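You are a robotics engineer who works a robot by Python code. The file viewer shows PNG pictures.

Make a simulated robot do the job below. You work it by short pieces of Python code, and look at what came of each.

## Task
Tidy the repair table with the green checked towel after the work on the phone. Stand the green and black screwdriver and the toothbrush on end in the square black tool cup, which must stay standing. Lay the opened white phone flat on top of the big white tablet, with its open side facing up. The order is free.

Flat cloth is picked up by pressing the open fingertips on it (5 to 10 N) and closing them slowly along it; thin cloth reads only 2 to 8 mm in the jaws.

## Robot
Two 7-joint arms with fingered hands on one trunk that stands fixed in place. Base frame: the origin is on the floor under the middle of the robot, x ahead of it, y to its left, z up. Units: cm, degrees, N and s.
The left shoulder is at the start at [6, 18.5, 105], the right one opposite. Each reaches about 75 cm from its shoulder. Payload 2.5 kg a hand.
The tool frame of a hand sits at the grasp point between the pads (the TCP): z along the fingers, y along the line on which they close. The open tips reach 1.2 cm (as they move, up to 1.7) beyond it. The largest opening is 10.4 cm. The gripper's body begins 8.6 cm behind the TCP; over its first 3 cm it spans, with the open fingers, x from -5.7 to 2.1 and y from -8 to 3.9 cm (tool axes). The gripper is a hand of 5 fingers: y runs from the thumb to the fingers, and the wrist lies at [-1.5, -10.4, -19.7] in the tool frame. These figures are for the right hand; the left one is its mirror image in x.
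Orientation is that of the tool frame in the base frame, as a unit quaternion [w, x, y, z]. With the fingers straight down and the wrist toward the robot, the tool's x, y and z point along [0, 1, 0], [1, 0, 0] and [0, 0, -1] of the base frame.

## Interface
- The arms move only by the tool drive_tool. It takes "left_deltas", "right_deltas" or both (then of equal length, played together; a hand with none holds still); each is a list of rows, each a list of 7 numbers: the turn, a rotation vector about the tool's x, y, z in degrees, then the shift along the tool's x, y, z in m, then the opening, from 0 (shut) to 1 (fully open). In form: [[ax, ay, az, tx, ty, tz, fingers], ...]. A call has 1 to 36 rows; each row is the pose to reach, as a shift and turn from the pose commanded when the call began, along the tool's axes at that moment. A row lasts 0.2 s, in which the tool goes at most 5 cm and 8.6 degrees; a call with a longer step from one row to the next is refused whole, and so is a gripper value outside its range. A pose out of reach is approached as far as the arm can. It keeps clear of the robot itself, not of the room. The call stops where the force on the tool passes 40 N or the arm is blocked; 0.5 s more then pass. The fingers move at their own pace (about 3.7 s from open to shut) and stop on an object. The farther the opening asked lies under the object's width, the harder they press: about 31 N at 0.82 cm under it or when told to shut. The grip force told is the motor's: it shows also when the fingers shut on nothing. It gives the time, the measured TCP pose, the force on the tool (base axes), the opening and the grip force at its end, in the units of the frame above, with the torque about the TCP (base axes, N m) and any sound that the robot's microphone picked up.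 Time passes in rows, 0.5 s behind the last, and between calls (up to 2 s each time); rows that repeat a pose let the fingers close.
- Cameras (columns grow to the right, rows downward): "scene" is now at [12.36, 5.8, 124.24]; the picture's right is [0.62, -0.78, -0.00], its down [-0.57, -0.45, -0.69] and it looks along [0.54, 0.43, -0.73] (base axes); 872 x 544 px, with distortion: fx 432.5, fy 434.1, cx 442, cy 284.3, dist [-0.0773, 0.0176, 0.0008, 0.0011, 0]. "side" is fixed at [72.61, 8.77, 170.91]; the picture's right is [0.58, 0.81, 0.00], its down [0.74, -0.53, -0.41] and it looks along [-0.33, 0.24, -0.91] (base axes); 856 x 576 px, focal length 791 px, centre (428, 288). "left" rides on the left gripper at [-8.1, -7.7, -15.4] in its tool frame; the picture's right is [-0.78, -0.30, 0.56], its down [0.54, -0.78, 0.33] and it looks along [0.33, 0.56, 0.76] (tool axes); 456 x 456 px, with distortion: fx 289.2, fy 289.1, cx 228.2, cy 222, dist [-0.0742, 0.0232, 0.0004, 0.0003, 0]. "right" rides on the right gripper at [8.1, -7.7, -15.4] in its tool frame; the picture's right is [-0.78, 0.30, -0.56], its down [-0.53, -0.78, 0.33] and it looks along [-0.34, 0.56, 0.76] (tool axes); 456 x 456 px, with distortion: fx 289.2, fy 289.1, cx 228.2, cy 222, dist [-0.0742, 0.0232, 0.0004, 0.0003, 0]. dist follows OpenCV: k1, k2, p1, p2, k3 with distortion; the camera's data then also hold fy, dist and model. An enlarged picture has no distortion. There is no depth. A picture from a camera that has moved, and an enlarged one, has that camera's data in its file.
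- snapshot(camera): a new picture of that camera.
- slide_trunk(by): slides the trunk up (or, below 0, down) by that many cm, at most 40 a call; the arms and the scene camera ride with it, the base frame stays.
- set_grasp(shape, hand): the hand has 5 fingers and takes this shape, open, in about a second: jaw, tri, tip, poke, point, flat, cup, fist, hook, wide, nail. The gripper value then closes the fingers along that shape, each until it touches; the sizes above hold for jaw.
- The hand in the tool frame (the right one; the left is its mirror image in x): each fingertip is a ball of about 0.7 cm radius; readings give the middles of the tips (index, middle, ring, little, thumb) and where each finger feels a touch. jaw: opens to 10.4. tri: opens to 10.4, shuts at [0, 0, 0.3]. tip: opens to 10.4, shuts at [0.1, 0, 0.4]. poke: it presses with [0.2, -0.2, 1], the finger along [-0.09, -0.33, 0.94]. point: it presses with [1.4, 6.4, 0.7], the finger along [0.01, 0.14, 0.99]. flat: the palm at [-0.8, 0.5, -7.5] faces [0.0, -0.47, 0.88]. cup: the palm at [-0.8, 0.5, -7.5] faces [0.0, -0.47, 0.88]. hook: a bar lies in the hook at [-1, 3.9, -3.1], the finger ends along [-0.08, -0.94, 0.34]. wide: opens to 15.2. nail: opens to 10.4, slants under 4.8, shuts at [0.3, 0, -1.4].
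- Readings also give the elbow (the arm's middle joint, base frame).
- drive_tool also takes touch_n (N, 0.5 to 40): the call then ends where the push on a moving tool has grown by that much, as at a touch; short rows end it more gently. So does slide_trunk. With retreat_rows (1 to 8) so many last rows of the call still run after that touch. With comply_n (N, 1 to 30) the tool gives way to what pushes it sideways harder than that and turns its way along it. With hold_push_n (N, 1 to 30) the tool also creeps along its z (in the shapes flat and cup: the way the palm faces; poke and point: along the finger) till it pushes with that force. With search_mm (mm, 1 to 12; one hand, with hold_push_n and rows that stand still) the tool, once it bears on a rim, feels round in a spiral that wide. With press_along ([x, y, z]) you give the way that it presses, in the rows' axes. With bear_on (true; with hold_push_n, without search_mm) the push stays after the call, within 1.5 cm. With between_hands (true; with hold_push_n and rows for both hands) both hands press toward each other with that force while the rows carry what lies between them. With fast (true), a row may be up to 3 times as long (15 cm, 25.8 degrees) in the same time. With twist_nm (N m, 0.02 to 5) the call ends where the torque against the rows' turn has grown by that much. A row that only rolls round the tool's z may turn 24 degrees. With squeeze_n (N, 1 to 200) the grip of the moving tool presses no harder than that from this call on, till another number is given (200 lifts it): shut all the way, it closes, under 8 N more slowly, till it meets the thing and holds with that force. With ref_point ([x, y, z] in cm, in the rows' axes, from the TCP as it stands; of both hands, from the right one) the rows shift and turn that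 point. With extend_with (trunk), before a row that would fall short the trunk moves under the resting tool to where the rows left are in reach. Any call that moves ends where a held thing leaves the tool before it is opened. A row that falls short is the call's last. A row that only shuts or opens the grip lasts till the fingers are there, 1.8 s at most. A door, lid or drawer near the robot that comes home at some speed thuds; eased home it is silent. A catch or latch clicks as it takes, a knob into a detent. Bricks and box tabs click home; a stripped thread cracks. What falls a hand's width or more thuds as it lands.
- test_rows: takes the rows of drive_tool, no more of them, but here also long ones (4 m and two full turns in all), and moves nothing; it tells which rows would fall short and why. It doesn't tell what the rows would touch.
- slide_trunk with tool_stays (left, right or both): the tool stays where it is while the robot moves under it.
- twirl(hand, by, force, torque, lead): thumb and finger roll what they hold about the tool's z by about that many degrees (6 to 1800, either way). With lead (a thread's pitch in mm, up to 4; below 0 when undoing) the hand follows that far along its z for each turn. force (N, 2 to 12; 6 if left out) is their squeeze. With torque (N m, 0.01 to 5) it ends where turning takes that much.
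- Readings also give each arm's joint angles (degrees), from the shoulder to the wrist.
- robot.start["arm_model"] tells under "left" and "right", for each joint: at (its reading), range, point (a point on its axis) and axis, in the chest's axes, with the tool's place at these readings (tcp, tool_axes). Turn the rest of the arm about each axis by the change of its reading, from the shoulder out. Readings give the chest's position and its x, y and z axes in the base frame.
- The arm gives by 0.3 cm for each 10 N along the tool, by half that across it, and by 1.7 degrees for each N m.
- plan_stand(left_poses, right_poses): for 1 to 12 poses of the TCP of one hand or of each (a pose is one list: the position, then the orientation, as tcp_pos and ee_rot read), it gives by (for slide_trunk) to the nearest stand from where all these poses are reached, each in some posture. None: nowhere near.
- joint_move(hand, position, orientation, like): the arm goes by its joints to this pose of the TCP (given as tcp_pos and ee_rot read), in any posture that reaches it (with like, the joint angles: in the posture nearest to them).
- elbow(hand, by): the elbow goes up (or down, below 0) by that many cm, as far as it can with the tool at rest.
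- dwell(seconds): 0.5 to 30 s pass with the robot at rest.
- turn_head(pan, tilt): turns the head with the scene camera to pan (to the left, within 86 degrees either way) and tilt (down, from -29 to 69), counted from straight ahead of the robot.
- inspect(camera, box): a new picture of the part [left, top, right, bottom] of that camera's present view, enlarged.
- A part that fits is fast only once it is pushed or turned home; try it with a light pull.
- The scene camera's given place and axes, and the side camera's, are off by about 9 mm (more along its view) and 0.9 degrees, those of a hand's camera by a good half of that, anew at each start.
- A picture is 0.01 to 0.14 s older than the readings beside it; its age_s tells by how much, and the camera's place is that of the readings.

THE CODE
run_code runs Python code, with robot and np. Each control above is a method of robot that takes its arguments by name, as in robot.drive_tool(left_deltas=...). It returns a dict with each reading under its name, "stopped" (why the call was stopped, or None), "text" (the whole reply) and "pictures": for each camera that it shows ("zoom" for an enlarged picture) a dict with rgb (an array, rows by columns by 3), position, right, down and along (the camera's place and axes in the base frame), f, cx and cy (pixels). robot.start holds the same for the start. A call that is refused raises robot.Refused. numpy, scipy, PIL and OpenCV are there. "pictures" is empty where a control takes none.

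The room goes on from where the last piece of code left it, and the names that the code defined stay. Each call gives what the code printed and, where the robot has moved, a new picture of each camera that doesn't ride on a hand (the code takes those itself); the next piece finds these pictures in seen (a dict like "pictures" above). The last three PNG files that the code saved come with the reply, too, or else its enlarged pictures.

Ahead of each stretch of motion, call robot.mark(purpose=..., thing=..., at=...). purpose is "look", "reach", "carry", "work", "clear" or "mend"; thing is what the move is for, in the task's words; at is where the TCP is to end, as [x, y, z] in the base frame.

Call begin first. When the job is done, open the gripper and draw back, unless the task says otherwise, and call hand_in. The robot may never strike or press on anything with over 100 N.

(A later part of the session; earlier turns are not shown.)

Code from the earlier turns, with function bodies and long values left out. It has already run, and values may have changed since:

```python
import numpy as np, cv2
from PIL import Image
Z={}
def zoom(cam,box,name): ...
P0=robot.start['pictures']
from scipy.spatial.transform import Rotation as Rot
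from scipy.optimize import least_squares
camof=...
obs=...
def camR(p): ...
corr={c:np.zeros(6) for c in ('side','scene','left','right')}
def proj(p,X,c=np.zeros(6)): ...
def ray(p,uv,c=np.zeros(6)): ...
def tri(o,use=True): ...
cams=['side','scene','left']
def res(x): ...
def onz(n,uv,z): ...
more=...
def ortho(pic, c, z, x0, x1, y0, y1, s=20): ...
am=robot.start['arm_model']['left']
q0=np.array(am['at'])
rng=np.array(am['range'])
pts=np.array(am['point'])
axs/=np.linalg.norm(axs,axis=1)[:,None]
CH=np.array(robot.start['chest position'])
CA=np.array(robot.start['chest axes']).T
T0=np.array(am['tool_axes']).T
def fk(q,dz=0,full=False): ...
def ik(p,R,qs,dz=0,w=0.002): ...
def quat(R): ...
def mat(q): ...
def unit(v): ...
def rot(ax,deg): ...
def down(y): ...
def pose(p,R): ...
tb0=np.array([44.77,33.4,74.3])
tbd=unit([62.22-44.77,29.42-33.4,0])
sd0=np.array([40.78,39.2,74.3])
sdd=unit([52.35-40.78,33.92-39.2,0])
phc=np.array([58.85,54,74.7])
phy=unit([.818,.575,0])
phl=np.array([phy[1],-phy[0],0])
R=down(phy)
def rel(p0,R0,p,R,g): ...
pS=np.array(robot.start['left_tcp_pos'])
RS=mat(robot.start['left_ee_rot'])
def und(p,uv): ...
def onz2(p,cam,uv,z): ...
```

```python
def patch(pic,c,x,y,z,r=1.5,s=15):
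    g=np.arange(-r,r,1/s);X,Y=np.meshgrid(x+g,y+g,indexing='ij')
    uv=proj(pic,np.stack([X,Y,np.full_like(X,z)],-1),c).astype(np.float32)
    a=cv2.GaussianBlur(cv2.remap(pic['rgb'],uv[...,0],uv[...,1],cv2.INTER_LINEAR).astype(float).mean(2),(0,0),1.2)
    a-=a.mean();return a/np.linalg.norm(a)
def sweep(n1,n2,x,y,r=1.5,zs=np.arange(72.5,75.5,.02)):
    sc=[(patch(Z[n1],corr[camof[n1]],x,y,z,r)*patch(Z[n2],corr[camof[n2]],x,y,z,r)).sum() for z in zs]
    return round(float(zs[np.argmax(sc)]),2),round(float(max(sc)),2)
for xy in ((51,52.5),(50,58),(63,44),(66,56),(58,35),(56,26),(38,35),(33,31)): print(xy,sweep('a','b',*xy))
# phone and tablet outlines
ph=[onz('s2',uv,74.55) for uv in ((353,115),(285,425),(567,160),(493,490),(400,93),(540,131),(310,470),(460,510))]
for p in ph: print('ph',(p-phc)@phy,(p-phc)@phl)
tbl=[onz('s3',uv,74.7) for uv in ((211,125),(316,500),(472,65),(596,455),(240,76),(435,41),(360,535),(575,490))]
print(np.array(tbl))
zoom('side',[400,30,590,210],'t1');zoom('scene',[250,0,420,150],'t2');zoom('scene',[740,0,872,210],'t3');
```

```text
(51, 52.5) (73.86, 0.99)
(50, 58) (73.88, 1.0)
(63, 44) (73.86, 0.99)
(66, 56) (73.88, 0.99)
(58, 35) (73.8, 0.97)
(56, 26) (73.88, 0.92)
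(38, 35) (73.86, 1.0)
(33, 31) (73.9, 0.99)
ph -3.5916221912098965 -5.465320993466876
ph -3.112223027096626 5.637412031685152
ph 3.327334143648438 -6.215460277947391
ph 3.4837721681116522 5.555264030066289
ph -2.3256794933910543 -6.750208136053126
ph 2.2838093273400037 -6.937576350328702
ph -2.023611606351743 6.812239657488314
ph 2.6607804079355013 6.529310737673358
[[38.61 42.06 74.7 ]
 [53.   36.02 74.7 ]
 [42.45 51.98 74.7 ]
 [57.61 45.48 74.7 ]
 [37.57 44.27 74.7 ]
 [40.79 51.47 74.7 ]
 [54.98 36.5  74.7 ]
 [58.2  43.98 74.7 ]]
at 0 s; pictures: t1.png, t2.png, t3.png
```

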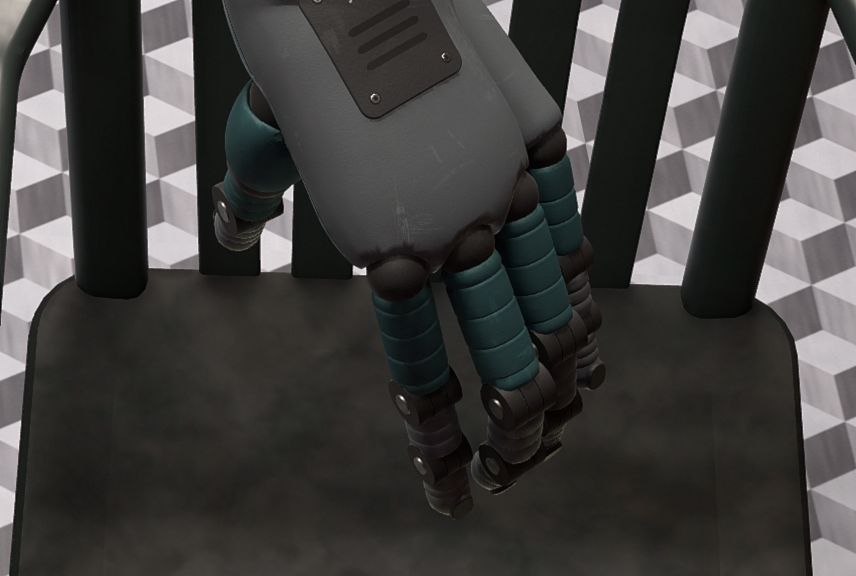

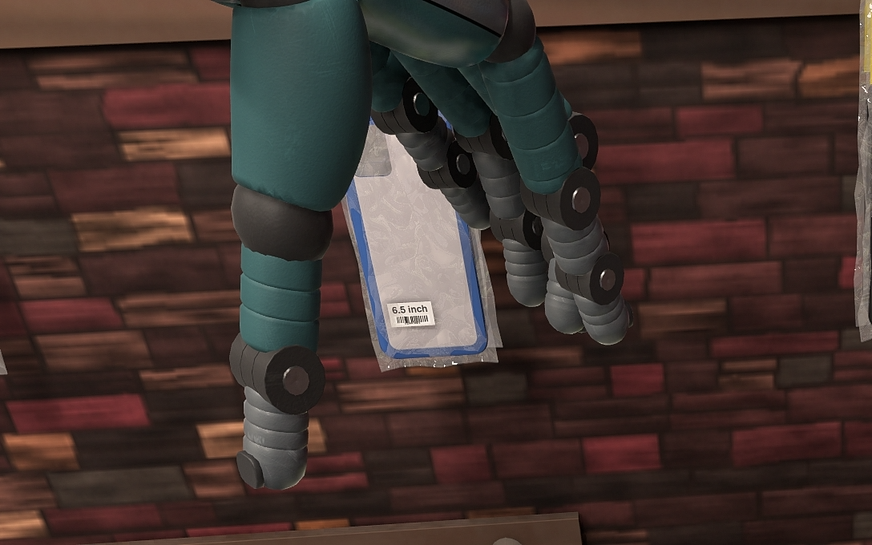

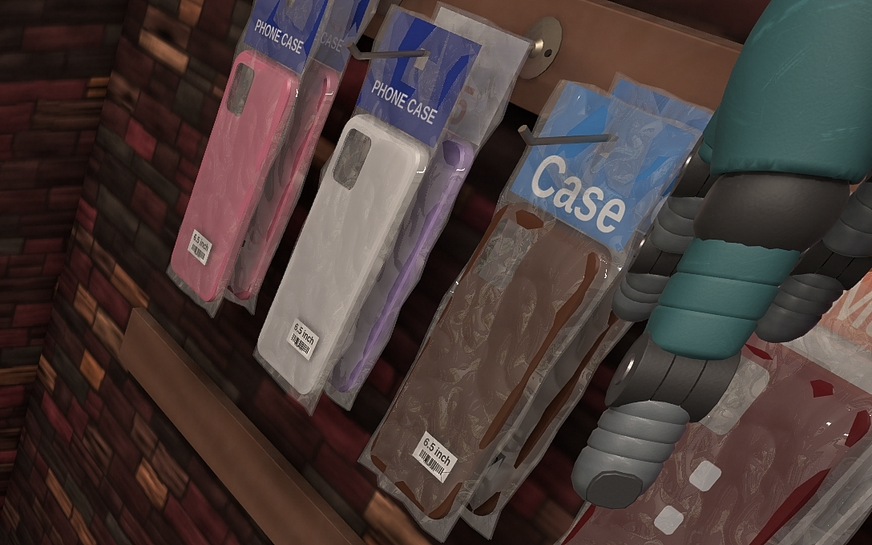

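```python
camof.update(t1='side',t2='scene',t3='scene')
def tips(r,h='left'): return np.array(r[h+'_tcp_pos'])+np.array(r[h+'_fingertips'])@mat(r[h+'_ee_rot']).T
def draw(n,P,rad=.7):
    z=Z[n];im=z['rgb'].copy();c=corr[camof[n]]
    for p in P:
        uv=proj(z,p,c);r=rad*z['f']/((p-z['position'])@z['along'])
        cv2.circle(im,tuple(int(round(v)) for v in uv),max(int(r),1),(255,0,0),1)
    Image.fromarray(im).save(n+'_d.png')
draw('t1',tips(robot.start));draw('t2',tips(robot.start));draw('t3',tips(robot.start,'right'))
print(proj(Z['t1'],tips(robot.start),corr['side']),proj(Z['t2'],tips(robot.start),corr['scene']),proj(Z['t3'],tips(robot.start,'right'),corr['scene']))
```

```text
[[451.5  503.02]
 [498.11 477.6 ]
 [543.31 448.22]
 [582.13 382.74]
 [243.62 239.22]] [[613.73 331.89]
 [574.   320.16]
 [538.04 295.25]
 [488.1  222.35]
 [287.02 473.42]] [[642.4  306.9 ]
 [707.81 326.16]
 [791.35 328.43]
 [914.68 277.92]
 [614.39 488.3 ]]
at 0 s; pictures: t1_d.png, t2_d.png, t3_d.png
```

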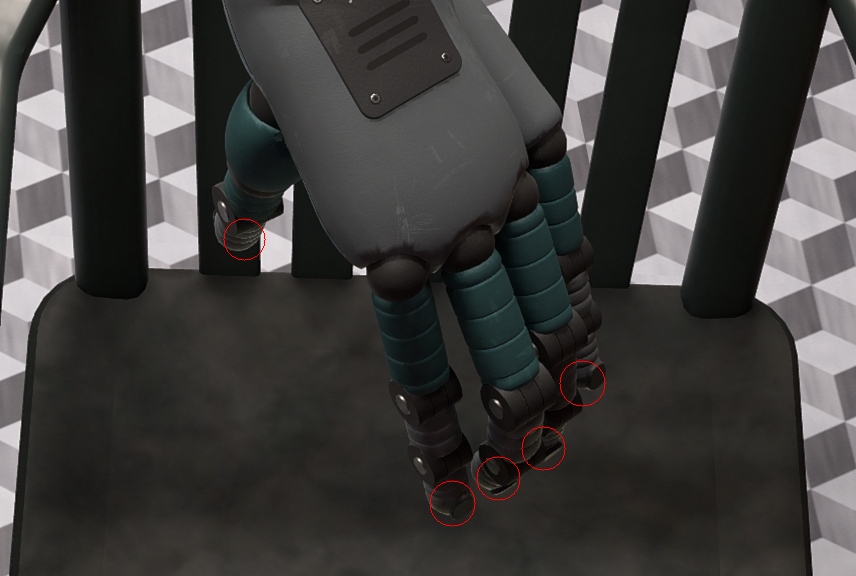

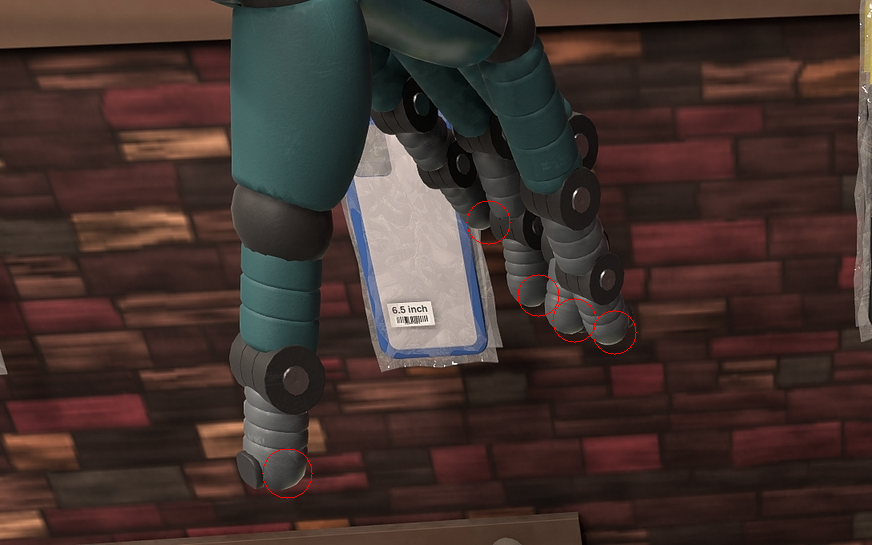

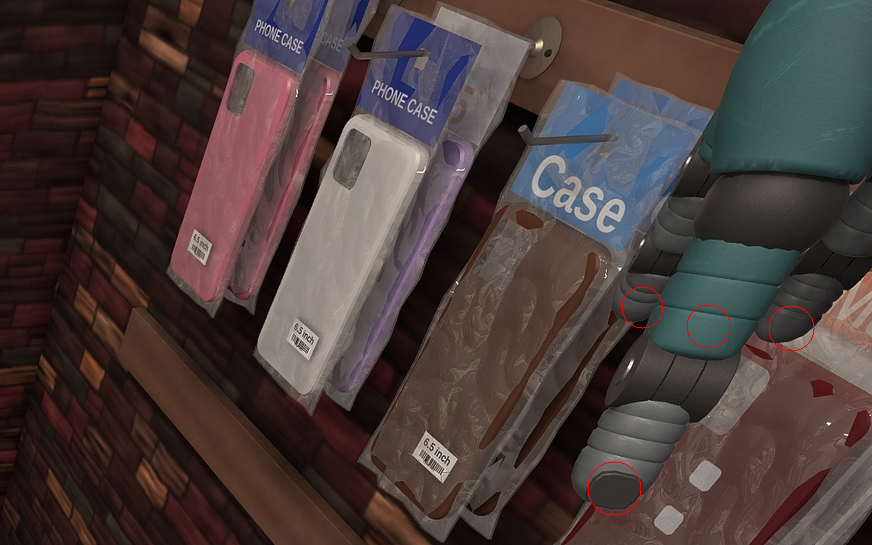

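```python
from scipy.spatial.transform import Slerp
ZT=73.87
cup=np.array([42.99,25.72,82.2])
tabl=unit([14.8,-6.27,0]);taby=np.array([-tabl[1],tabl[0],0])
tb_=np.array(tbl);print(tb_@taby,tb_@tabl)
tabc=taby*np.mean((tb_@taby)[:4])+tabl*np.mean((tb_@tabl)[4:]);tabc[2]=74.77;print(tabc)
def lft(d): return np.array([-d[1],d[0],0])
def placeR(yaw,pitch):
    z=np.array([np.cos(np.radians(yaw))*np.cos(np.radians(pitch)),np.sin(np.radians(yaw))*np.cos(np.radians(pitch)),-np.sin(np.radians(pitch))])
    y=np.array([-np.sin(np.radians(yaw)),np.cos(np.radians(yaw)),0]);return np.array([np.cross(y,z),y,z]).T
def sim(seq,q,dz):
    p,R=fk(q,dz)
    for nm,p1,R1 in seq:
        sl=Slerp([0,1],Rot.from_matrix([R,R1]));em=0
        for t in np.linspace(0,1,9)[1:]:
            q,e=ik(p+(p1-p)*t,sl(t).as_matrix(),q,dz);em=max(em,e)
        P=fk(q,dz,True)[2];print(nm,q.round(),round(em,2),'elb',P[3].round(),'wr',P[5].round());p,R=p1,R1
    return q
up=np.array([0,0,1.])
Rph=down(phy);pph=phc-1.2*phy;pph[2]=ZT+1.05
for qs in ([77,41,-30,23,34,-62,8],[90,45,-70,30,70,-70,8],[100,45,-100,30,90,-70,8]):
    q,e=ik(pph+5*up,Rph,np.array(qs,float),-9);print(q,e)
    sim([('ph',pph,Rph),('tab',tabc+up,down(taby)),('tb',tb0+12*tbd+.6*up,rot(lft(tbd),10)@down(lft(tbd))),('tbup',cup+15*up,placeR(-90,15)),('tbin',cup+5*up,placeR(-90,25)),
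     ('sd',sd0+10.3*sdd+.6*up,rot(lft(sdd),28)@down(lft(sdd))),('sdup',cup+12*up,placeR(-60,30)),('sdin',cup+3*up,placeR(-60,45))],q,-9)
```

```text
[53.79 53.84 64.42 64.35 55.42 63.3  55.06 63.2 ] [19.14 34.75 18.81 35.3  17.32 17.48 36.38 36.43]
[47.83 43.92 74.77]
[ 82.65  41.86 -31.12  24.06  32.36 -67.24   7.68] 0.00011713876880133136
ph [ 75.  42. -30.  26.  34. -62.   9.] 0.0 elb [26. 36. 92.] wr [48. 49. 95.]
tab [  46.   54.  -25.   90.   25. -105.   70.] 0.0 elb [19. 40. 86.] wr [42. 35. 95.]
tb [  74.   18.  -47.   44.   12. -110.   78.] 0.0 elb [31. 25. 90.] wr [56. 20. 95.]
tbup [ 35.  41.  27.  96.  97. -95.  47.] 0.0 elb [19. 37. 81.] wr [ 33.  45. 101.]
tbin [ 22.  37.  29.  99.  91. -94.  32.] 0.0 elb [15. 36. 77.] wr [33. 44. 94.]
sd [  83.   34.  -84.   61.   44. -113.   75.] 0.0 elb [29. 32. 93.] wr [53. 22. 93.]
sdup [ 82. 103. -66. 128.  90. -35.  83.] 0.0 elb [ 2. 45. 97.] wr [ 25.  36. 103.]
sdin [ 75.  99. -71. 131.  70. -40.  89.] 0.0 elb [ 4. 45. 97.] wr [26. 33. 98.]
[ 90.46  46.33 -71.81  24.04  65.12 -61.54  13.21] 0.000290818314121194
ph [ 83.  47. -71.  26.  66. -56.  15.] 0.0 elb [26. 37. 94.] wr [48. 49. 95.]
tab [ 79.  67. -76.  90.  49. -92.  87.] 0.0 elb [18. 43. 94.] wr [42. 35. 95.]
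tb [  85.   23.  -81.   44.   45. -104.   89.] 0.0 elb [31. 27. 94.] wr [56. 20. 95.]
tbup [ 69.  91. -59.  96. 158. -51.  14.] 0.0 elb [ 7. 46. 97.] wr [ 33.  45. 101.]
tbin [ 62.  92. -67.  99. 157. -44.  -2.] 0.0 elb [ 7. 46. 96.] wr [33. 44. 94.]
sd [  85.   34.  -87.   61.   47. -112.   75.] 0.0 elb [29. 32. 94.] wr [53. 22. 93.]
sdup [ 85. 103. -69. 128.  89. -36.  83.] 0.0 elb [ 2. 45. 97.] wr [ 25.  36. 103.]
sdin [ 79.  99. -75. 131.  70. -41.  89.] 0.0 elb [ 4. 45. 97.] wr [26. 33. 98.]
[  97.39   46.66 -100.14   24.02   87.66  -56.62   14.59] 0.00022530949713739297
ph [  91.   48. -100.   26.   89.  -51.   17.] 0.0 elb [26. 37. 96.] wr [48. 49. 95.]
tab [ 103.   67. -109.   90.   58.  -84.   93.] 0.0 elb [18. 43. 98.] wr [42. 35. 95.]
tb [  94.   23. -106.   44.   68.  -96.   94.] 0.0 elb [32. 27. 97.] wr [56. 20. 95.]
tbup [100.  91. -90.  96. 157. -51.  15.] 0.0 elb [ 7. 46. 96.] wr [ 33.  45. 101.]
tbin [ 94.  92. -97.  99. 155. -45.  -0.] 0.0 elb [ 7. 46. 96.] wr [33. 44. 94.]
sd [  96.   32. -111.   61.   66. -103.   81.] 0.0 elb [30. 31. 98.] wr [53. 22. 93.]
sdup [113. 102. -93. 128.  87. -43.  83.] 0.0 elb [ 3. 45. 94.] wr [ 25.  36. 103.]
sdin [ 107.   99. -100.  131.   70.  -45.   87.] 0.0 elb [ 4. 45. 95.] wr [26. 33. 98.]
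at 0 s; pictures: none, as the robot has not moved
```

```python
qh,e=ik(pph+5*up,Rph,np.array([100,45,-105,30,90,-60,12.]),-9);print(qh)
for t in np.linspace(0,1,11):
    p,R,P=fk(q0+(qh-q0)*t,-9,True);print(p,R[:,2],P[3])
```

```text
[  98.33   46.52 -104.03   24.03   90.85  -55.92   14.61]
[37.7  39.22 96.24] [ 0.  0. -1.] [  6.53  44.98 101.51]
[39.36 42.19 93.18] [ 0.01 -0.16 -0.99] [ 6.91 45.38 98.9 ]
[41.25 44.25 89.38] [ 0.02 -0.3  -0.95] [ 7.99 45.47 96.5 ]
[43.37 45.34 85.18] [ 0.02 -0.41 -0.91] [ 9.68 45.25 94.48]
[45.63 45.58 81.02] [ 0.   -0.47 -0.88] [11.86 44.73 92.99]
[47.9  45.37 77.3 ] [-0.02 -0.5  -0.87] [14.37 43.92 92.15]
[50.1  45.21 74.42] [-0.04 -0.48 -0.87] [17.04 42.86 92.03]
[52.22 45.64 72.76] [-0.06 -0.43 -0.9 ] [19.69 41.57 92.64]
[54.26 47.09 72.79] [-0.06 -0.33 -0.94] [22.13 40.1  93.95]
[56.21 49.72 75.  ] [-0.04 -0.18 -0.98] [24.21 38.48 95.92]
[57.87 53.31 79.92] [ 0.  0. -1.] [25.79 36.75 98.43]
at 0 s; pictures: none, as the robot has not moved
```

```python
ph_h=pph-1.0*phy+16*up
qh,e=ik(ph_h,Rph,np.array([95,50,-90,35,80,-65,15.]),0);print(qh,e)
print(min(fk(q0+(qh-q0)*t,0)[0][2] for t in np.linspace(0,1,21)),ph_h)
robot.mark(purpose='reach',thing='opened white phone',at=[float(v) for v in pph])
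r=robot.joint_move(hand='left',position=[float(v) for v in ph_h],orientation=[float(v) for v in quat(Rph)],like=[float(v) for v in qh])
print(r['text'])
if not r['stopped']:
    r=robot.slide_trunk(by=-9);print(r['text'])
```

```text
[ 97.91  51.55 -90.61  34.09  76.3  -62.01  19.73] 0.0002827355130904257
85.93971921677371 [57.05 52.73 90.92]
time: 4.3
left_tcp_pos: [57.05, 52.78, 90.92]
left_ee_rot: [-0.001, 0.461, 0.887, -0.001]
left_wrist_force: [0.6, 0.0, 0.0]
left_ft_torque: [-0.04, -0.02, 0.01]
left_gripper_width: 10.35
left_grip_force: 0.1
left_shape: jaw
left_fingertips: [[-0.64, 5.79, 0.26], [1.13, 5.86, 0.36], [2.76, 5.98, 0.03], [4.21, 5.67, -1.88], [-0.01, -5.87, 0.24]]
left_joint angles: [96.4, 54.0, -85.3, 39.0, 71.5, -64.2, 22.0]
left_elbow: [23.37, 39.2, 107.08]
right_tcp_pos: [48.5, 2.19, 109.07]
right_ee_rot: [0.001, 0.707, 0.707, -0.001]
right_wrist_force: [0.5, 0.1, -0.6]
right_ft_torque: [-0.04, 0.0, 0.0]
right_gripper_width: 10.37
right_grip_force: 0.0
right_shape: jaw
right_fingertips: [[0.67, 5.8, 0.24], [-1.05, 5.88, 0.38], [-2.79, 5.91, -0.04], [-4.27, 5.69, -1.94], [-0.05, -5.95, 0.23]]
right_joint angles: [116.2, 9.5, -73.1, 75.7, -104.4, 101.6, -116.9]
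right_elbow: [29.92, -21.22, 117.11]
trunk travel left (down, up): [-60.5, 24.5]
chest position: [0.47, 0.22, 104.86]
chest axes: [[1.0, 0.0, -0.0042], [0.0, 1.0, -0.0023], [0.0042, 0.0023, 1.0]]
head pan, tilt: [38.4, 46.5]
time: 6.0
left_tcp_pos: [56.95, 52.65, 82.01]
left_ee_rot: [-0.001, 0.461, 0.887, -0.001]
left_wrist_force: [0.0, 0.1, 0.3]
left_ft_torque: [-0.01, 0.05, 0.01]
left_gripper_width: 10.35
left_grip_force: 0.1
left_shape: jaw
left_fingertips: [[-0.64, 5.79, 0.26], [1.13, 5.86, 0.36], [2.76, 5.98, 0.03], [4.21, 5.67, -1.88], [-0.01, -5.87, 0.24]]
left_joint angles: [96.3, 54.1, -85.1, 39.2, 71.4, -64.3, 22.1]
left_elbow: [23.34, 39.39, 98.16]
right_tcp_pos: [48.33, 2.23, 100.1]
right_ee_rot: [0.001, 0.707, 0.707, -0.001]
right_wrist_force: [-0.2, 0.3, -0.6]
right_ft_torque: [0.0, 0.02, 0.02]
right_gripper_width: 10.37
right_grip_force: 0.0
right_shape: jaw
right_fingertips: [[0.67, 5.8, 0.24], [-1.05, 5.88, 0.38], [-2.79, 5.91, -0.04], [-4.27, 5.69, -1.94], [-0.05, -5.95, 0.23]]
right_joint angles: [115.8, 9.4, -72.5, 75.9, -104.9, 102.0, -116.8]
right_elbow: [30.06, -21.05, 108.06]
trunk travel left (down, up): [-51.5, 33.5]
chest position: [0.36, 0.26, 96.11]
chest axes: [[1.0, 0.0, -0.0041], [0.0, 1.0, -0.0022], [0.0041, 0.0022, 1.0]]
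head pan, tilt: [38.4, 46.5]
at 6 s; pictures: scene, side
```

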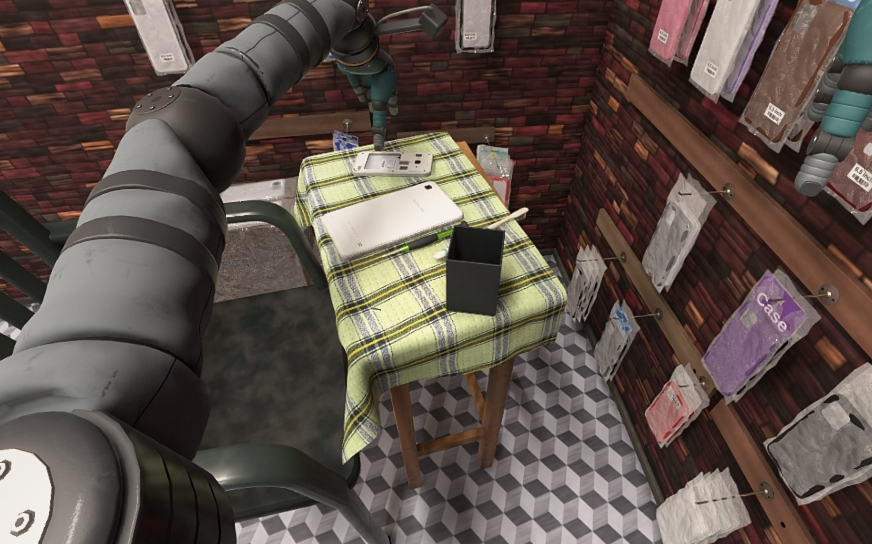

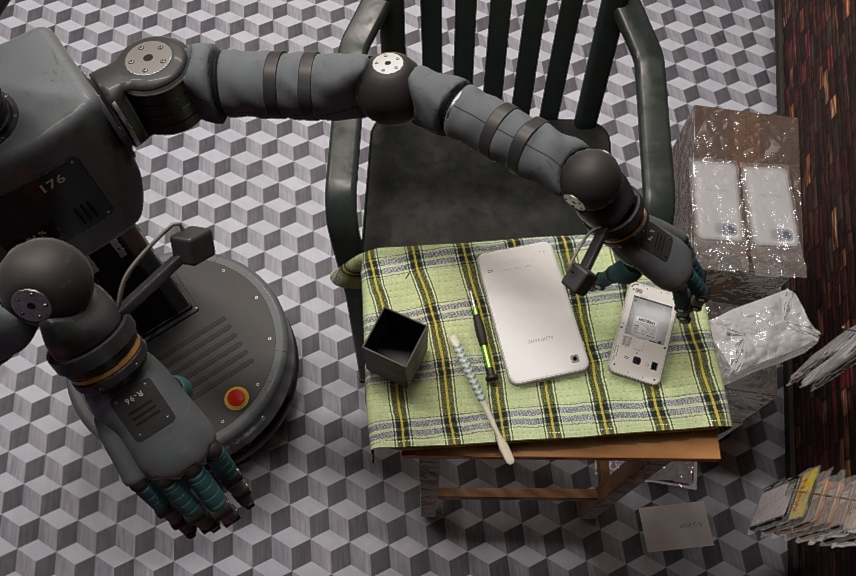

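```python
def zm(cam,box,name): camof[name]=cam;return zoom(cam,box,name)
zm('left',[130,170,410,450],'l3')
PH={k:tri(obs[k])[0] for k in obs}
draw('l3',[PH[k] for k in PH if k.startswith('ph') or k=='tabcam'],.2)
im=Image.open('l3_d.png').resize((912,912),Image.LANCZOS);im.save('l3_d.png')
for k in PH:
    if k.startswith('ph'): print(k,proj(Z['l3'],PH[k],corr['left'])*2)
pc=np.array(r['left_tcp_pos']);Rc=mat(r['left_ee_rot'])
for back in (0.4,0.6,.8,1,1.2,1.4):
    p=phc-back*phy;p[2]=ZT+1
    print(back,robot.test_rows(left_deltas=[rel(pc,Rc,p+2*up,Rph,1),rel(pc,Rc,p,Rph,1)])['text'])
```

```text
ph1 [314.42 488.6 ]
ph2 [258.24 330.63]
ph3 [574.87 131.42]
ph4 [663.06 302.24]
phcam [561.33 241.84]
ph5 [488.04 405.45]
0.4 every row is in reach
left fingertips at the last pose, as now bent (base frame): [[63.7, 56.7, 74.5], [62.8, 58.2, 74.4], [61.9, 59.6, 74.8], [60.8, 60.7, 76.7], [53.8, 50.5, 74.6]]
0.6 every row is in reach
left fingertips at the last pose, as now bent (base frame): [[63.6, 56.6, 74.5], [62.7, 58.0, 74.4], [61.8, 59.5, 74.8], [60.6, 60.5, 76.7], [53.6, 50.3, 74.6]]
0.8 every row is in reach
left fingertips at the last pose, as now bent (base frame): [[63.4, 56.5, 74.5], [62.5, 57.9, 74.4], [61.6, 59.4, 74.8], [60.5, 60.4, 76.7], [53.5, 50.2, 74.6]]
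1 every row is in reach
left fingertips at the last pose, as now bent (base frame): [[63.2, 56.4, 74.5], [62.3, 57.8, 74.4], [61.4, 59.3, 74.8], [60.3, 60.3, 76.7], [53.3, 50.1, 74.6]]
1.2 every row is in reach
left fingertips at the last pose, as now bent (base frame): [[63.1, 56.2, 74.5], [62.2, 57.7, 74.4], [61.3, 59.1, 74.8], [60.2, 60.2, 76.7], [53.1, 50.0, 74.6]]
1.4 every row is in reach
left fingertips at the last pose, as now bent (base frame): [[62.9, 56.1, 74.5], [62.0, 57.6, 74.4], [61.1, 59.0, 74.8], [60.0, 60.1, 76.7], [53.0, 49.9, 74.6]]
at 6 s; pictures: scene, side, l3.png, l3_d.png
```

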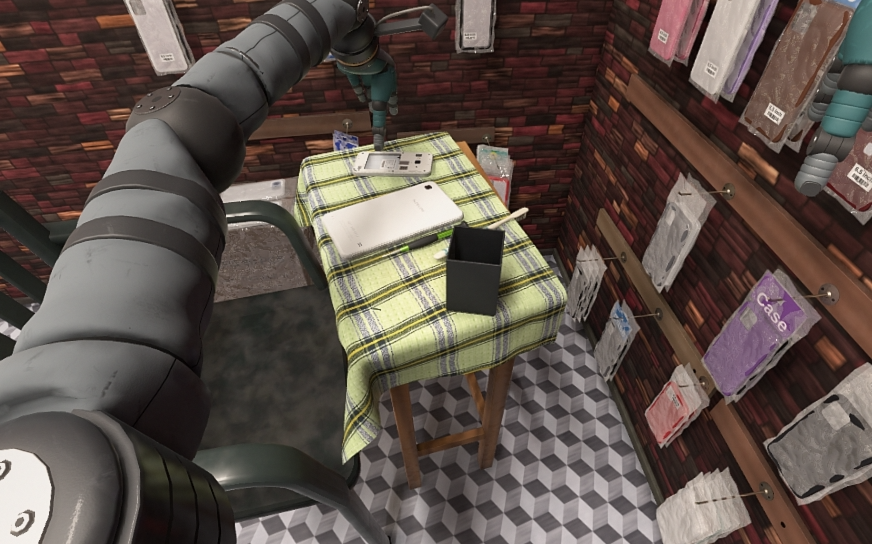

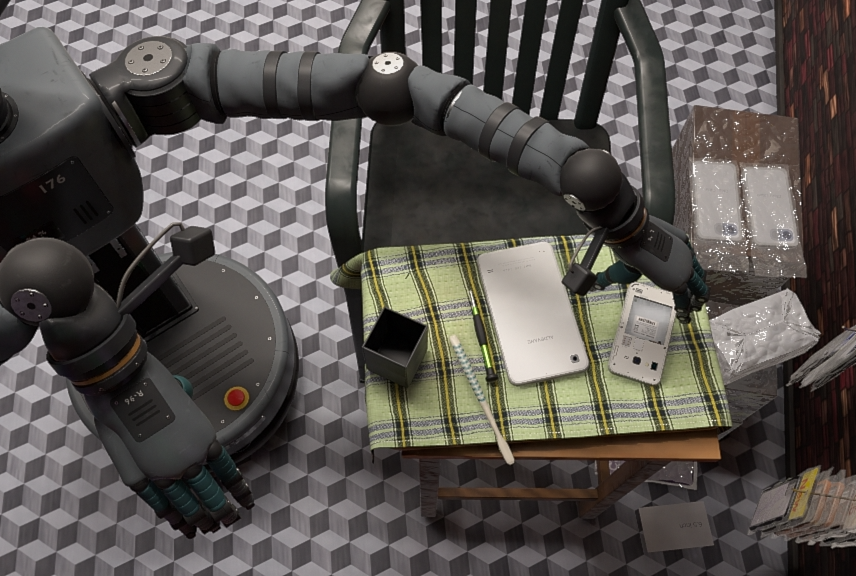

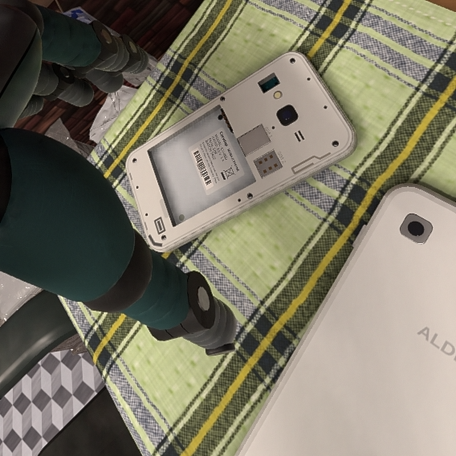

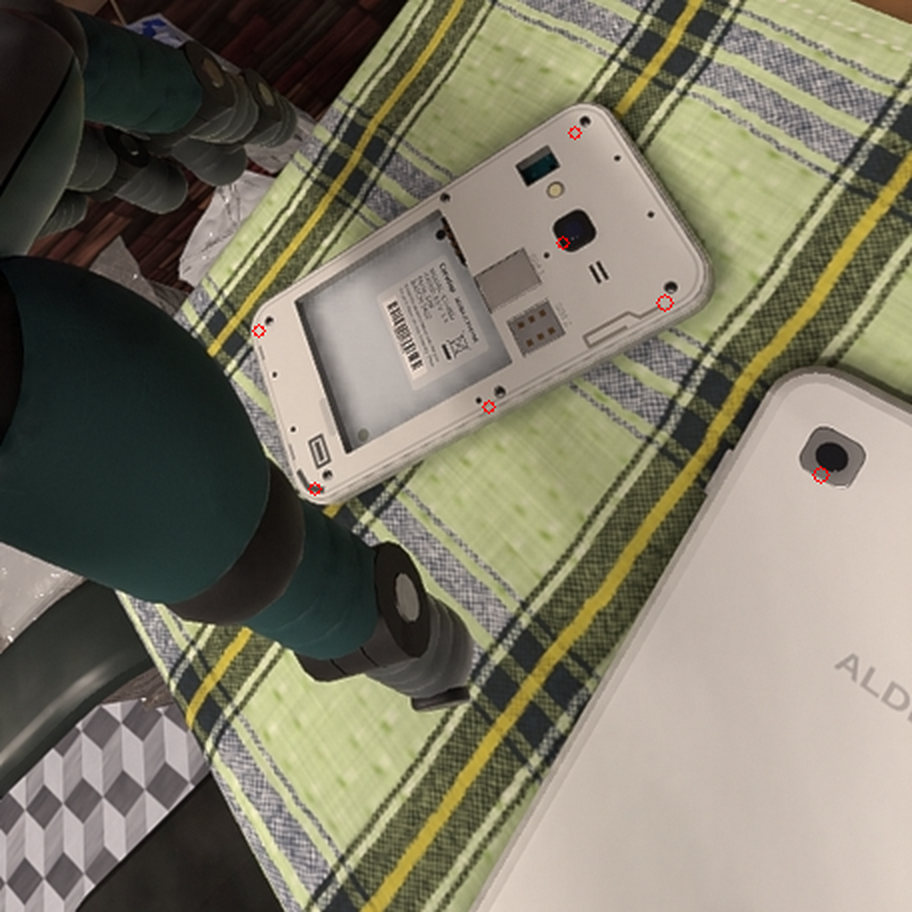

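```python
for k,uv in dict(ph1=(327,474),ph2=(269,320),ph3=(584,121),ph4=(670,287),phcam=(574,229),ph5=(499,391),tabcam=(831,456)).items():
    obs[k]['l3']=((uv[0]+.5)/2-.5,(uv[1]+.5)/2-.5)
obs['ph1'].pop('l2');obs['ph4'].pop('l2')
zm('scene',[290,120,580,370],'b2');zm('left',[0,0,456,456],'l4')
# automatic towel matches: align each view's top-down patch on the side camera's
def match(n,ref,X,r=2.0,s=15,m=1.2):
    def pt(nn,rr):
        g=np.arange(-round(rr*s),round(rr*s)+1)/s;A,B=np.meshgrid(X[0]+g,X[1]+g,indexing='ij')
        uv=proj(Z[nn],np.stack([A,B,np.full_like(A,X[2])],-1),corr[camof[nn]]).astype(np.float32)
        h,w=Z[nn]['rgb'].shape[:2]
        if uv.min()<0 or uv[...,0].max()>w-1 or uv[...,1].max()>h-1: return None
        return cv2.GaussianBlur(cv2.remap(Z[nn]['rgb'],uv[...,0],uv[...,1],cv2.INTER_LINEAR).astype(np.float32).mean(2),(0,0),1.2)
    T=pt(ref,r);I=pt(n,r+m)
    if T is None or I is None: return None
    c=cv2.matchTemplate(I,T,cv2.TM_CCOEFF_NORMED);i,j=np.unravel_index(c.argmax(),c.shape)
    if c.max()<.93 or min(i,j)<1 or max(i,j)>len(c)-2: return None
    sub=lambda a,b,d:.5*(a-d)/(a-2*b+d)
    d=np.array([i+sub(*c[i-1:i+2,j]),j+sub(*c[i,j-1:j+2])])-(len(c)-1)/2
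    return tuple(proj(Z[n],X+np.r_[d/s,0],corr[camof[n]]))
TW={}
for xy in ((51,55),(49,59),(63,44),(66,56),(58.5,36),(55,27),(38,35),(33,31),(61,40),(67,48),(52,24),(47,55),(36,38),(69,53)):
    X=np.array([*xy,ZT]);o={'a':tuple(proj(Z['a'],X,corr['side']))}
    for n in ('b','b2','l1','l2','l3','l4'):
        uv=match(n,'a',X)
        if uv:o[n]=uv
    print(xy,list(o))
    if len(o)>1: obs['tw%d_%d'%xy]=o;TW['tw%d_%d'%xy]=X
grp={'l1':'L0','l2':'L0','l3':'L1','l4':'L1','b2':'C1'}
def bundle(extra=None):
    names=list(obs);G=sorted(set(grp.values()))
    def res(x):
        r=[];cs={c:x[6*i:6*i+6] for i,c in enumerate(cams)}
        gs=dict(zip(G,x[18:18+6*len(G)].reshape(-1,6)))
        for c in cams: r+=list(cs[c]/((.55 if c=='left' else 1)*np.array([.45,.45,.7,.52,.52,.52])))
        for g in G: r+=list(gs[g]/np.array([.06,.06,.06,.1,.1,.1]))
        X=dict(zip(names,x[18+6*len(G):].reshape(-1,3)))
        for n in set(n for k in names for n in obs[k]):
            ks=[k for k in names if n in obs[k]]
            r+=list(((proj(Z[n],np.array([X[k] for k in ks]),cs[camof[n]]+gs.get(grp.get(n),0))-np.array([obs[k][n] for k in ks]))/1.0).ravel())
        for g in (['cupA','cupB','cupC','cupD'],['ph1','ph2','ph3','ph4','ph5'],['tabdot1','tabdot2','tabmic','tabspk'],list(TW)):
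            m=np.mean([X[k][2] for k in g]); r+=[(X[k][2]-m)/0.04 for k in g]
        if extra: r+=extra(X,cs)
        return np.array(r)
    x0=np.concatenate([corr[c] for c in cams]+[np.zeros(6*len(G))]+[tri(obs[k])[0] for k in names])
    s=least_squares(res,x0,loss='soft_l1',f_scale=2)
    for i,c in enumerate(cams): corr[c]=s.x[6*i:6*i+6];print(c,corr[c])
    print(G,s.x[18:18+6*len(G)].reshape(-1,6),'rms',np.sqrt(np.mean(s.fun**2)))
    return dict(zip(names,s.x[18+6*len(G):].reshape(-1,3)))
X1=bundle()
for k in X1: print(k,X1[k],X1[k]-(PH[k] if k in PH else TW[k]))
```

```text
(51, 55) ['a', 'b', 'b2', 'l2']
(49, 59) ['a', 'b', 'b2', 'l2']
(63, 44) ['a', 'b', 'b2', 'l4']
(66, 56) ['a', 'b', 'l2', 'l3', 'l4']
(58.5, 36) ['a', 'b', 'b2']
(55, 27) ['a', 'l1']
(38, 35) ['a', 'b', 'b2']
(33, 31) ['a', 'b', 'b2']
(61, 40) ['a', 'b', 'b2']
(67, 48) ['a', 'b', 'b2', 'l4']
(52, 24) ['a', 'b', 'b2']
(47, 55) ['a', 'b', 'b2', 'l2']
(36, 38) ['a', 'b']
(69, 53) ['a', 'b', 'b2', 'l4']
side [ 0.16 -0.12 -0.63  0.02  0.33 -0.09]
scene [-0.06  0.71  1.34 -0.06 -0.27  0.34]
left [-0.21 -0.12  0.06  0.16  0.35 -0.03]
['C1', 'L0', 'L1'] [[ 0.   -0.    0.01 -0.01  0.   -0.01]
 [ 0.   -0.02  0.    0.03  0.05 -0.01]
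 [-0.01  0.01  0.   -0.01 -0.01  0.01]] rms 0.3866665239602107
cupA [39.35 26.9  81.76] [ 0.27  0.02 -0.44]
cupB [44.39 29.72 81.76] [ 0.33  0.03 -0.49]
cupC [47.31 24.53 81.74] [ 0.35 -0.04 -0.44]
cupD [42.17 21.7  81.75] [ 0.3  -0.05 -0.44]
sdtip [41.11 39.32 73.69] [ 0.33  0.12 -0.55]
sdg1 [44.49 37.73 73.88] [ 0.36  0.1  -0.59]
tabcam [56.92 44.34 74.28] [ 0.48  0.13 -0.53]
tabdot1 [42.49 50.91 74.23] [ 0.37  0.21 -0.56]
tabdot2 [42.14 50.45 74.21] [ 0.36  0.19 -0.52]
tabmic [56.36 40.06 74.23] [ 0.47  0.07 -0.51]
tabspk [40.56 43.07 74.23] [ 0.34  0.15 -0.56]
ph1 [53.91 57.26 74.06] [ 0.53  0.17 -0.43]
ph2 [58.15 60.63 74.08] [ 0.52  0.28 -0.56]
ph3 [65.03 50.89 74.08] [ 0.57  0.18 -0.54]
ph4 [60.41 48.1  74.08] [ 0.56  0.25 -0.54]
phcam [61.76 50.79 74.16] [ 0.53  0.15 -0.53]
ph5 [57.11 52.26 74.08] [ 0.5   0.21 -0.54]
thread [34.41 33.28 73.22] [ 0.27  0.07 -0.57]
tw51_55 [51.46 55.25 73.31] [ 0.46  0.25 -0.56]
tw49_59 [49.45 59.28 73.31] [ 0.45  0.28 -0.56]
tw63_44 [63.55 44.14 73.3 ] [ 0.55  0.14 -0.57]
tw66_56 [66.59 56.27 73.3 ] [ 0.59  0.27 -0.57]
tw58_36 [58.97 36.08 73.3 ] [ 0.47  0.08 -0.57]
tw55_27 [55.46 27.01 73.31] [ 0.46  0.01 -0.56]
tw38_35 [38.3  35.08 73.3 ] [ 0.3   0.08 -0.57]
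tw33_31 [33.27 31.07 73.31] [ 0.27  0.07 -0.56]
tw61_40 [61.51 40.11 73.3 ] [ 0.51  0.11 -0.57]
tw67_48 [67.58 48.19 73.3 ] [ 0.58  0.19 -0.57]
tw52_24 [52.38 23.98 73.3 ] [ 0.38 -0.02 -0.57]
tw47_55 [47.45 55.25 73.31] [ 0.45  0.25 -0.56]
tw36_38 [36.29 38.12 73.3 ] [ 0.29  0.12 -0.57]
tw69_53 [69.61 53.23 73.31] [ 0.61  0.23 -0.56]
at 6 s; pictures: b2.png, l4.png
```

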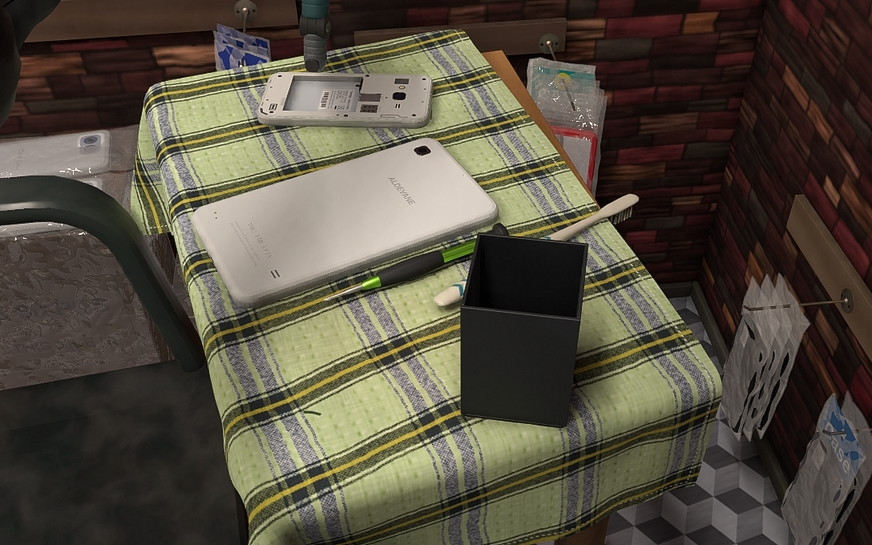

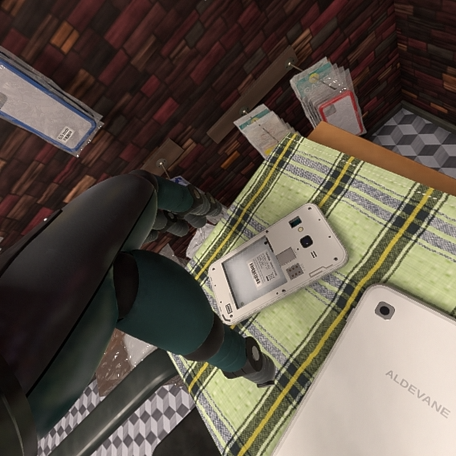

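```python
ZT=73.3
phc=np.mean([X1[k] for k in ('ph1','ph2','ph3','ph4')],0);print(phc)
last=r
def cur(): return np.array(last['left_tcp_pos']),mat(last['left_ee_rot'])
def show(r): print('\n'.join(l for l in r['text'].split('\n') if not l.startswith(('right','chest axes','head'))))
def drive(P,test=False,**kw):
    global last
    p0,R0=cur();rows=[rel(p0,R0,np.array(p),R,float(g)) for p,R,g in P]
    if test: print(robot.test_rows(left_deltas=rows)['text']);return
    last=robot.drive_tool(left_deltas=rows,**kw);show(last);return last
pph=phc-1.1*phy+0.2*phl;pph[2]=ZT+1.05
p0,R0=cur()
P=[]
for h,f in ((6,.25),(4.5,.55),(3,.85),(2,1),(1,1),(.6,1)):
    p=p0+(pph-p0)*f;p[2]=pph[2]+h;P.append((p,Rph,1))
P+=[(pph+h*up,Rph,1) for h in np.arange(.48,-.6,-.12)]
drive(P,True)
robot.mark(purpose='reach',thing='opened white phone',at=[float(v) for v in pph])
drive(P,touch_n=2.5)
zm('left',[130,170,410,450],'l5');zm('side',[570,240,730,400],'s5');zm('scene',[335,120,450,200],'c5');
```

```text
[59.38 54.22 74.08]
every row is in reach
left fingertips at the last pose, as now bent (base frame): [[63.8, 56.4, 73.4], [62.9, 57.8, 73.3], [62.0, 59.3, 73.7], [60.9, 60.3, 75.6], [53.9, 50.1, 73.4]]
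time: 11.1
left_tcp_pos: [58.74, 53.57, 74.19]
left_ee_rot: [0.0, 0.46, 0.888, 0.0]
left_wrist_force: [-0.1, -0.7, 1.2]
left_ft_torque: [0.02, -0.06, 0.03]
left_gripper_width: 10.34
left_grip_force: 0.0
left_shape: jaw
left_fingertips: [[-0.64, 5.79, 0.26], [1.13, 5.86, 0.36], [2.76, 5.98, 0.03], [4.21, 5.67, -1.88], [-0.01, -5.87, 0.24]]
left_joint angles: [85.8, 43.3, -80.3, 17.3, 75.7, -52.3, 11.4]
left_elbow: [27.08, 35.71, 94.92]
left joints allow a turn about the tool's z of: [0.0, -20.0]
trunk travel left (down, up): [-51.6, 33.4]
chest position: [0.36, 0.23, 96.11]
stopped in row 14 (left hand): the force on the tool changed by as much as was asked; the commanded pose now lies on the row's line, as far along as the tool got
at 11 s; pictures: scene, side, l5.png, s5.png, c5.png
```

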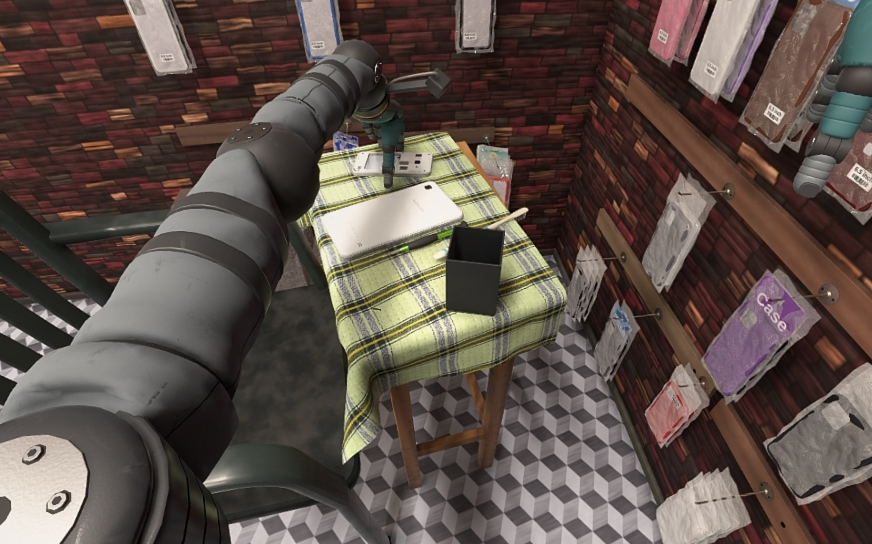

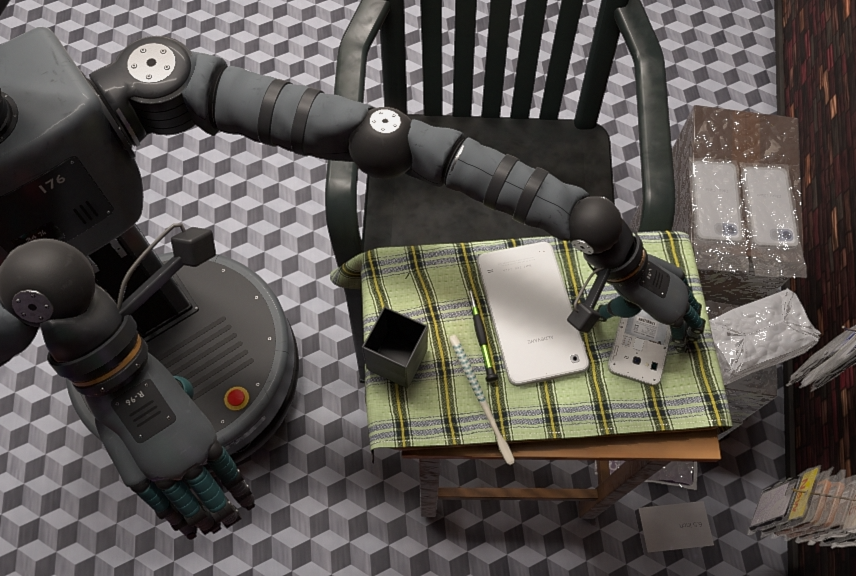

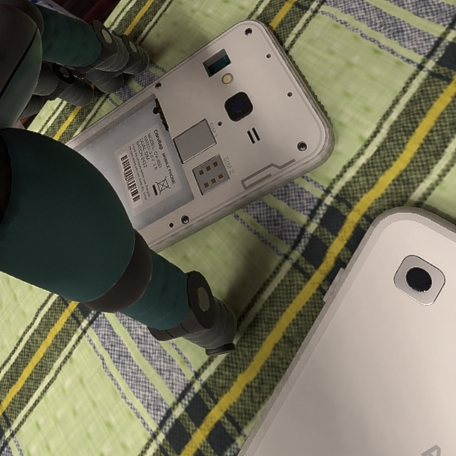

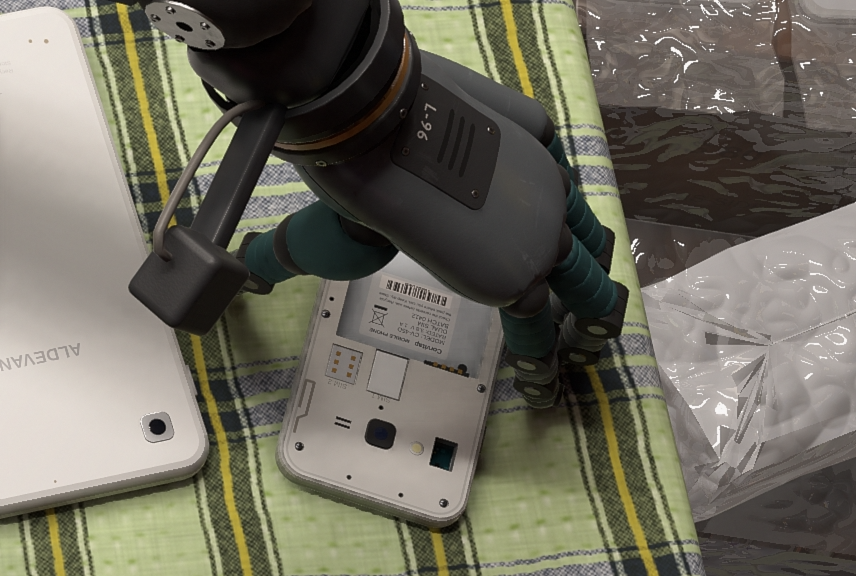

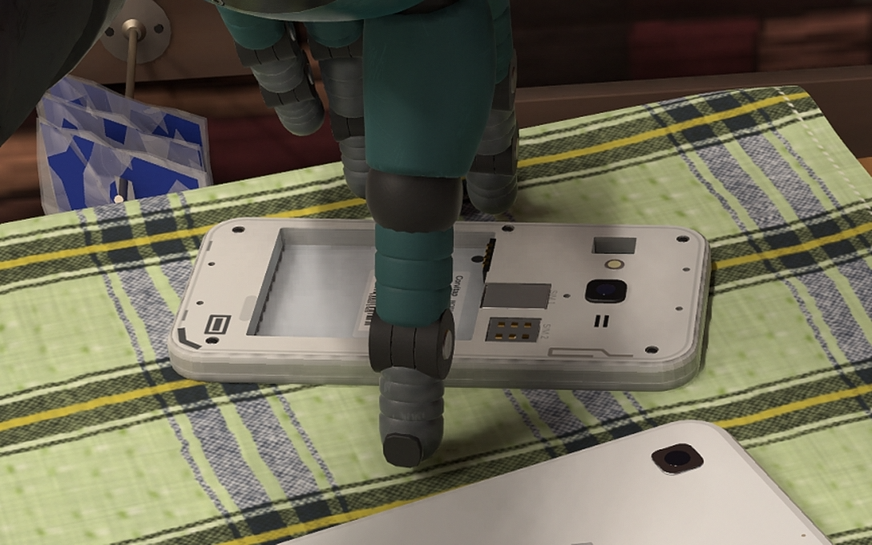

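```python
p0,R0=cur()
drive([(p0,R0,g) for g in (.75,.5,.5)],squeeze_n=12)
zm('left',[130,170,410,450],'l5');zm('side',[570,240,730,400],'s5');zm('scene',[335,120,450,200],'c5');
```

```text
time: 13.0
left_tcp_pos: [58.71, 53.54, 74.24]
left_ee_rot: [-0.001, 0.461, 0.887, 0.0]
left_wrist_force: [-0.7, -0.6, 2.9]
left_mean force: [0.46, 0.44, 1.78]
left_ft_torque: [0.02, -0.03, -0.03]
left_gripper_width: 6.45
left_grip_force: 12.5
left_shape: jaw
left_fingertips: [[-0.57, 3.97, 0.39], [1.11, 4.1, 0.44], [2.82, 3.93, -0.02], [4.31, 3.82, -1.25], [-0.07, -3.87, 0.28]]
left_touch: [[-0.66, 3.7, 0.35], [1.05, 3.47, 0.39], [2.68, 3.37, 0.37], -, [-0.02, -3.47, 0.25]]
left_joint angles: [85.8, 43.3, -80.3, 17.3, 75.7, -52.4, 11.3]
left_elbow: [27.08, 35.71, 94.92]
left joints allow a turn about the tool's z of: [0.0, -20.0]
trunk travel left (down, up): [-51.6, 33.4]
chest position: [0.34, 0.21, 96.11]
at 13 s; pictures: scene, side, l5.png, s5.png, c5.png
```

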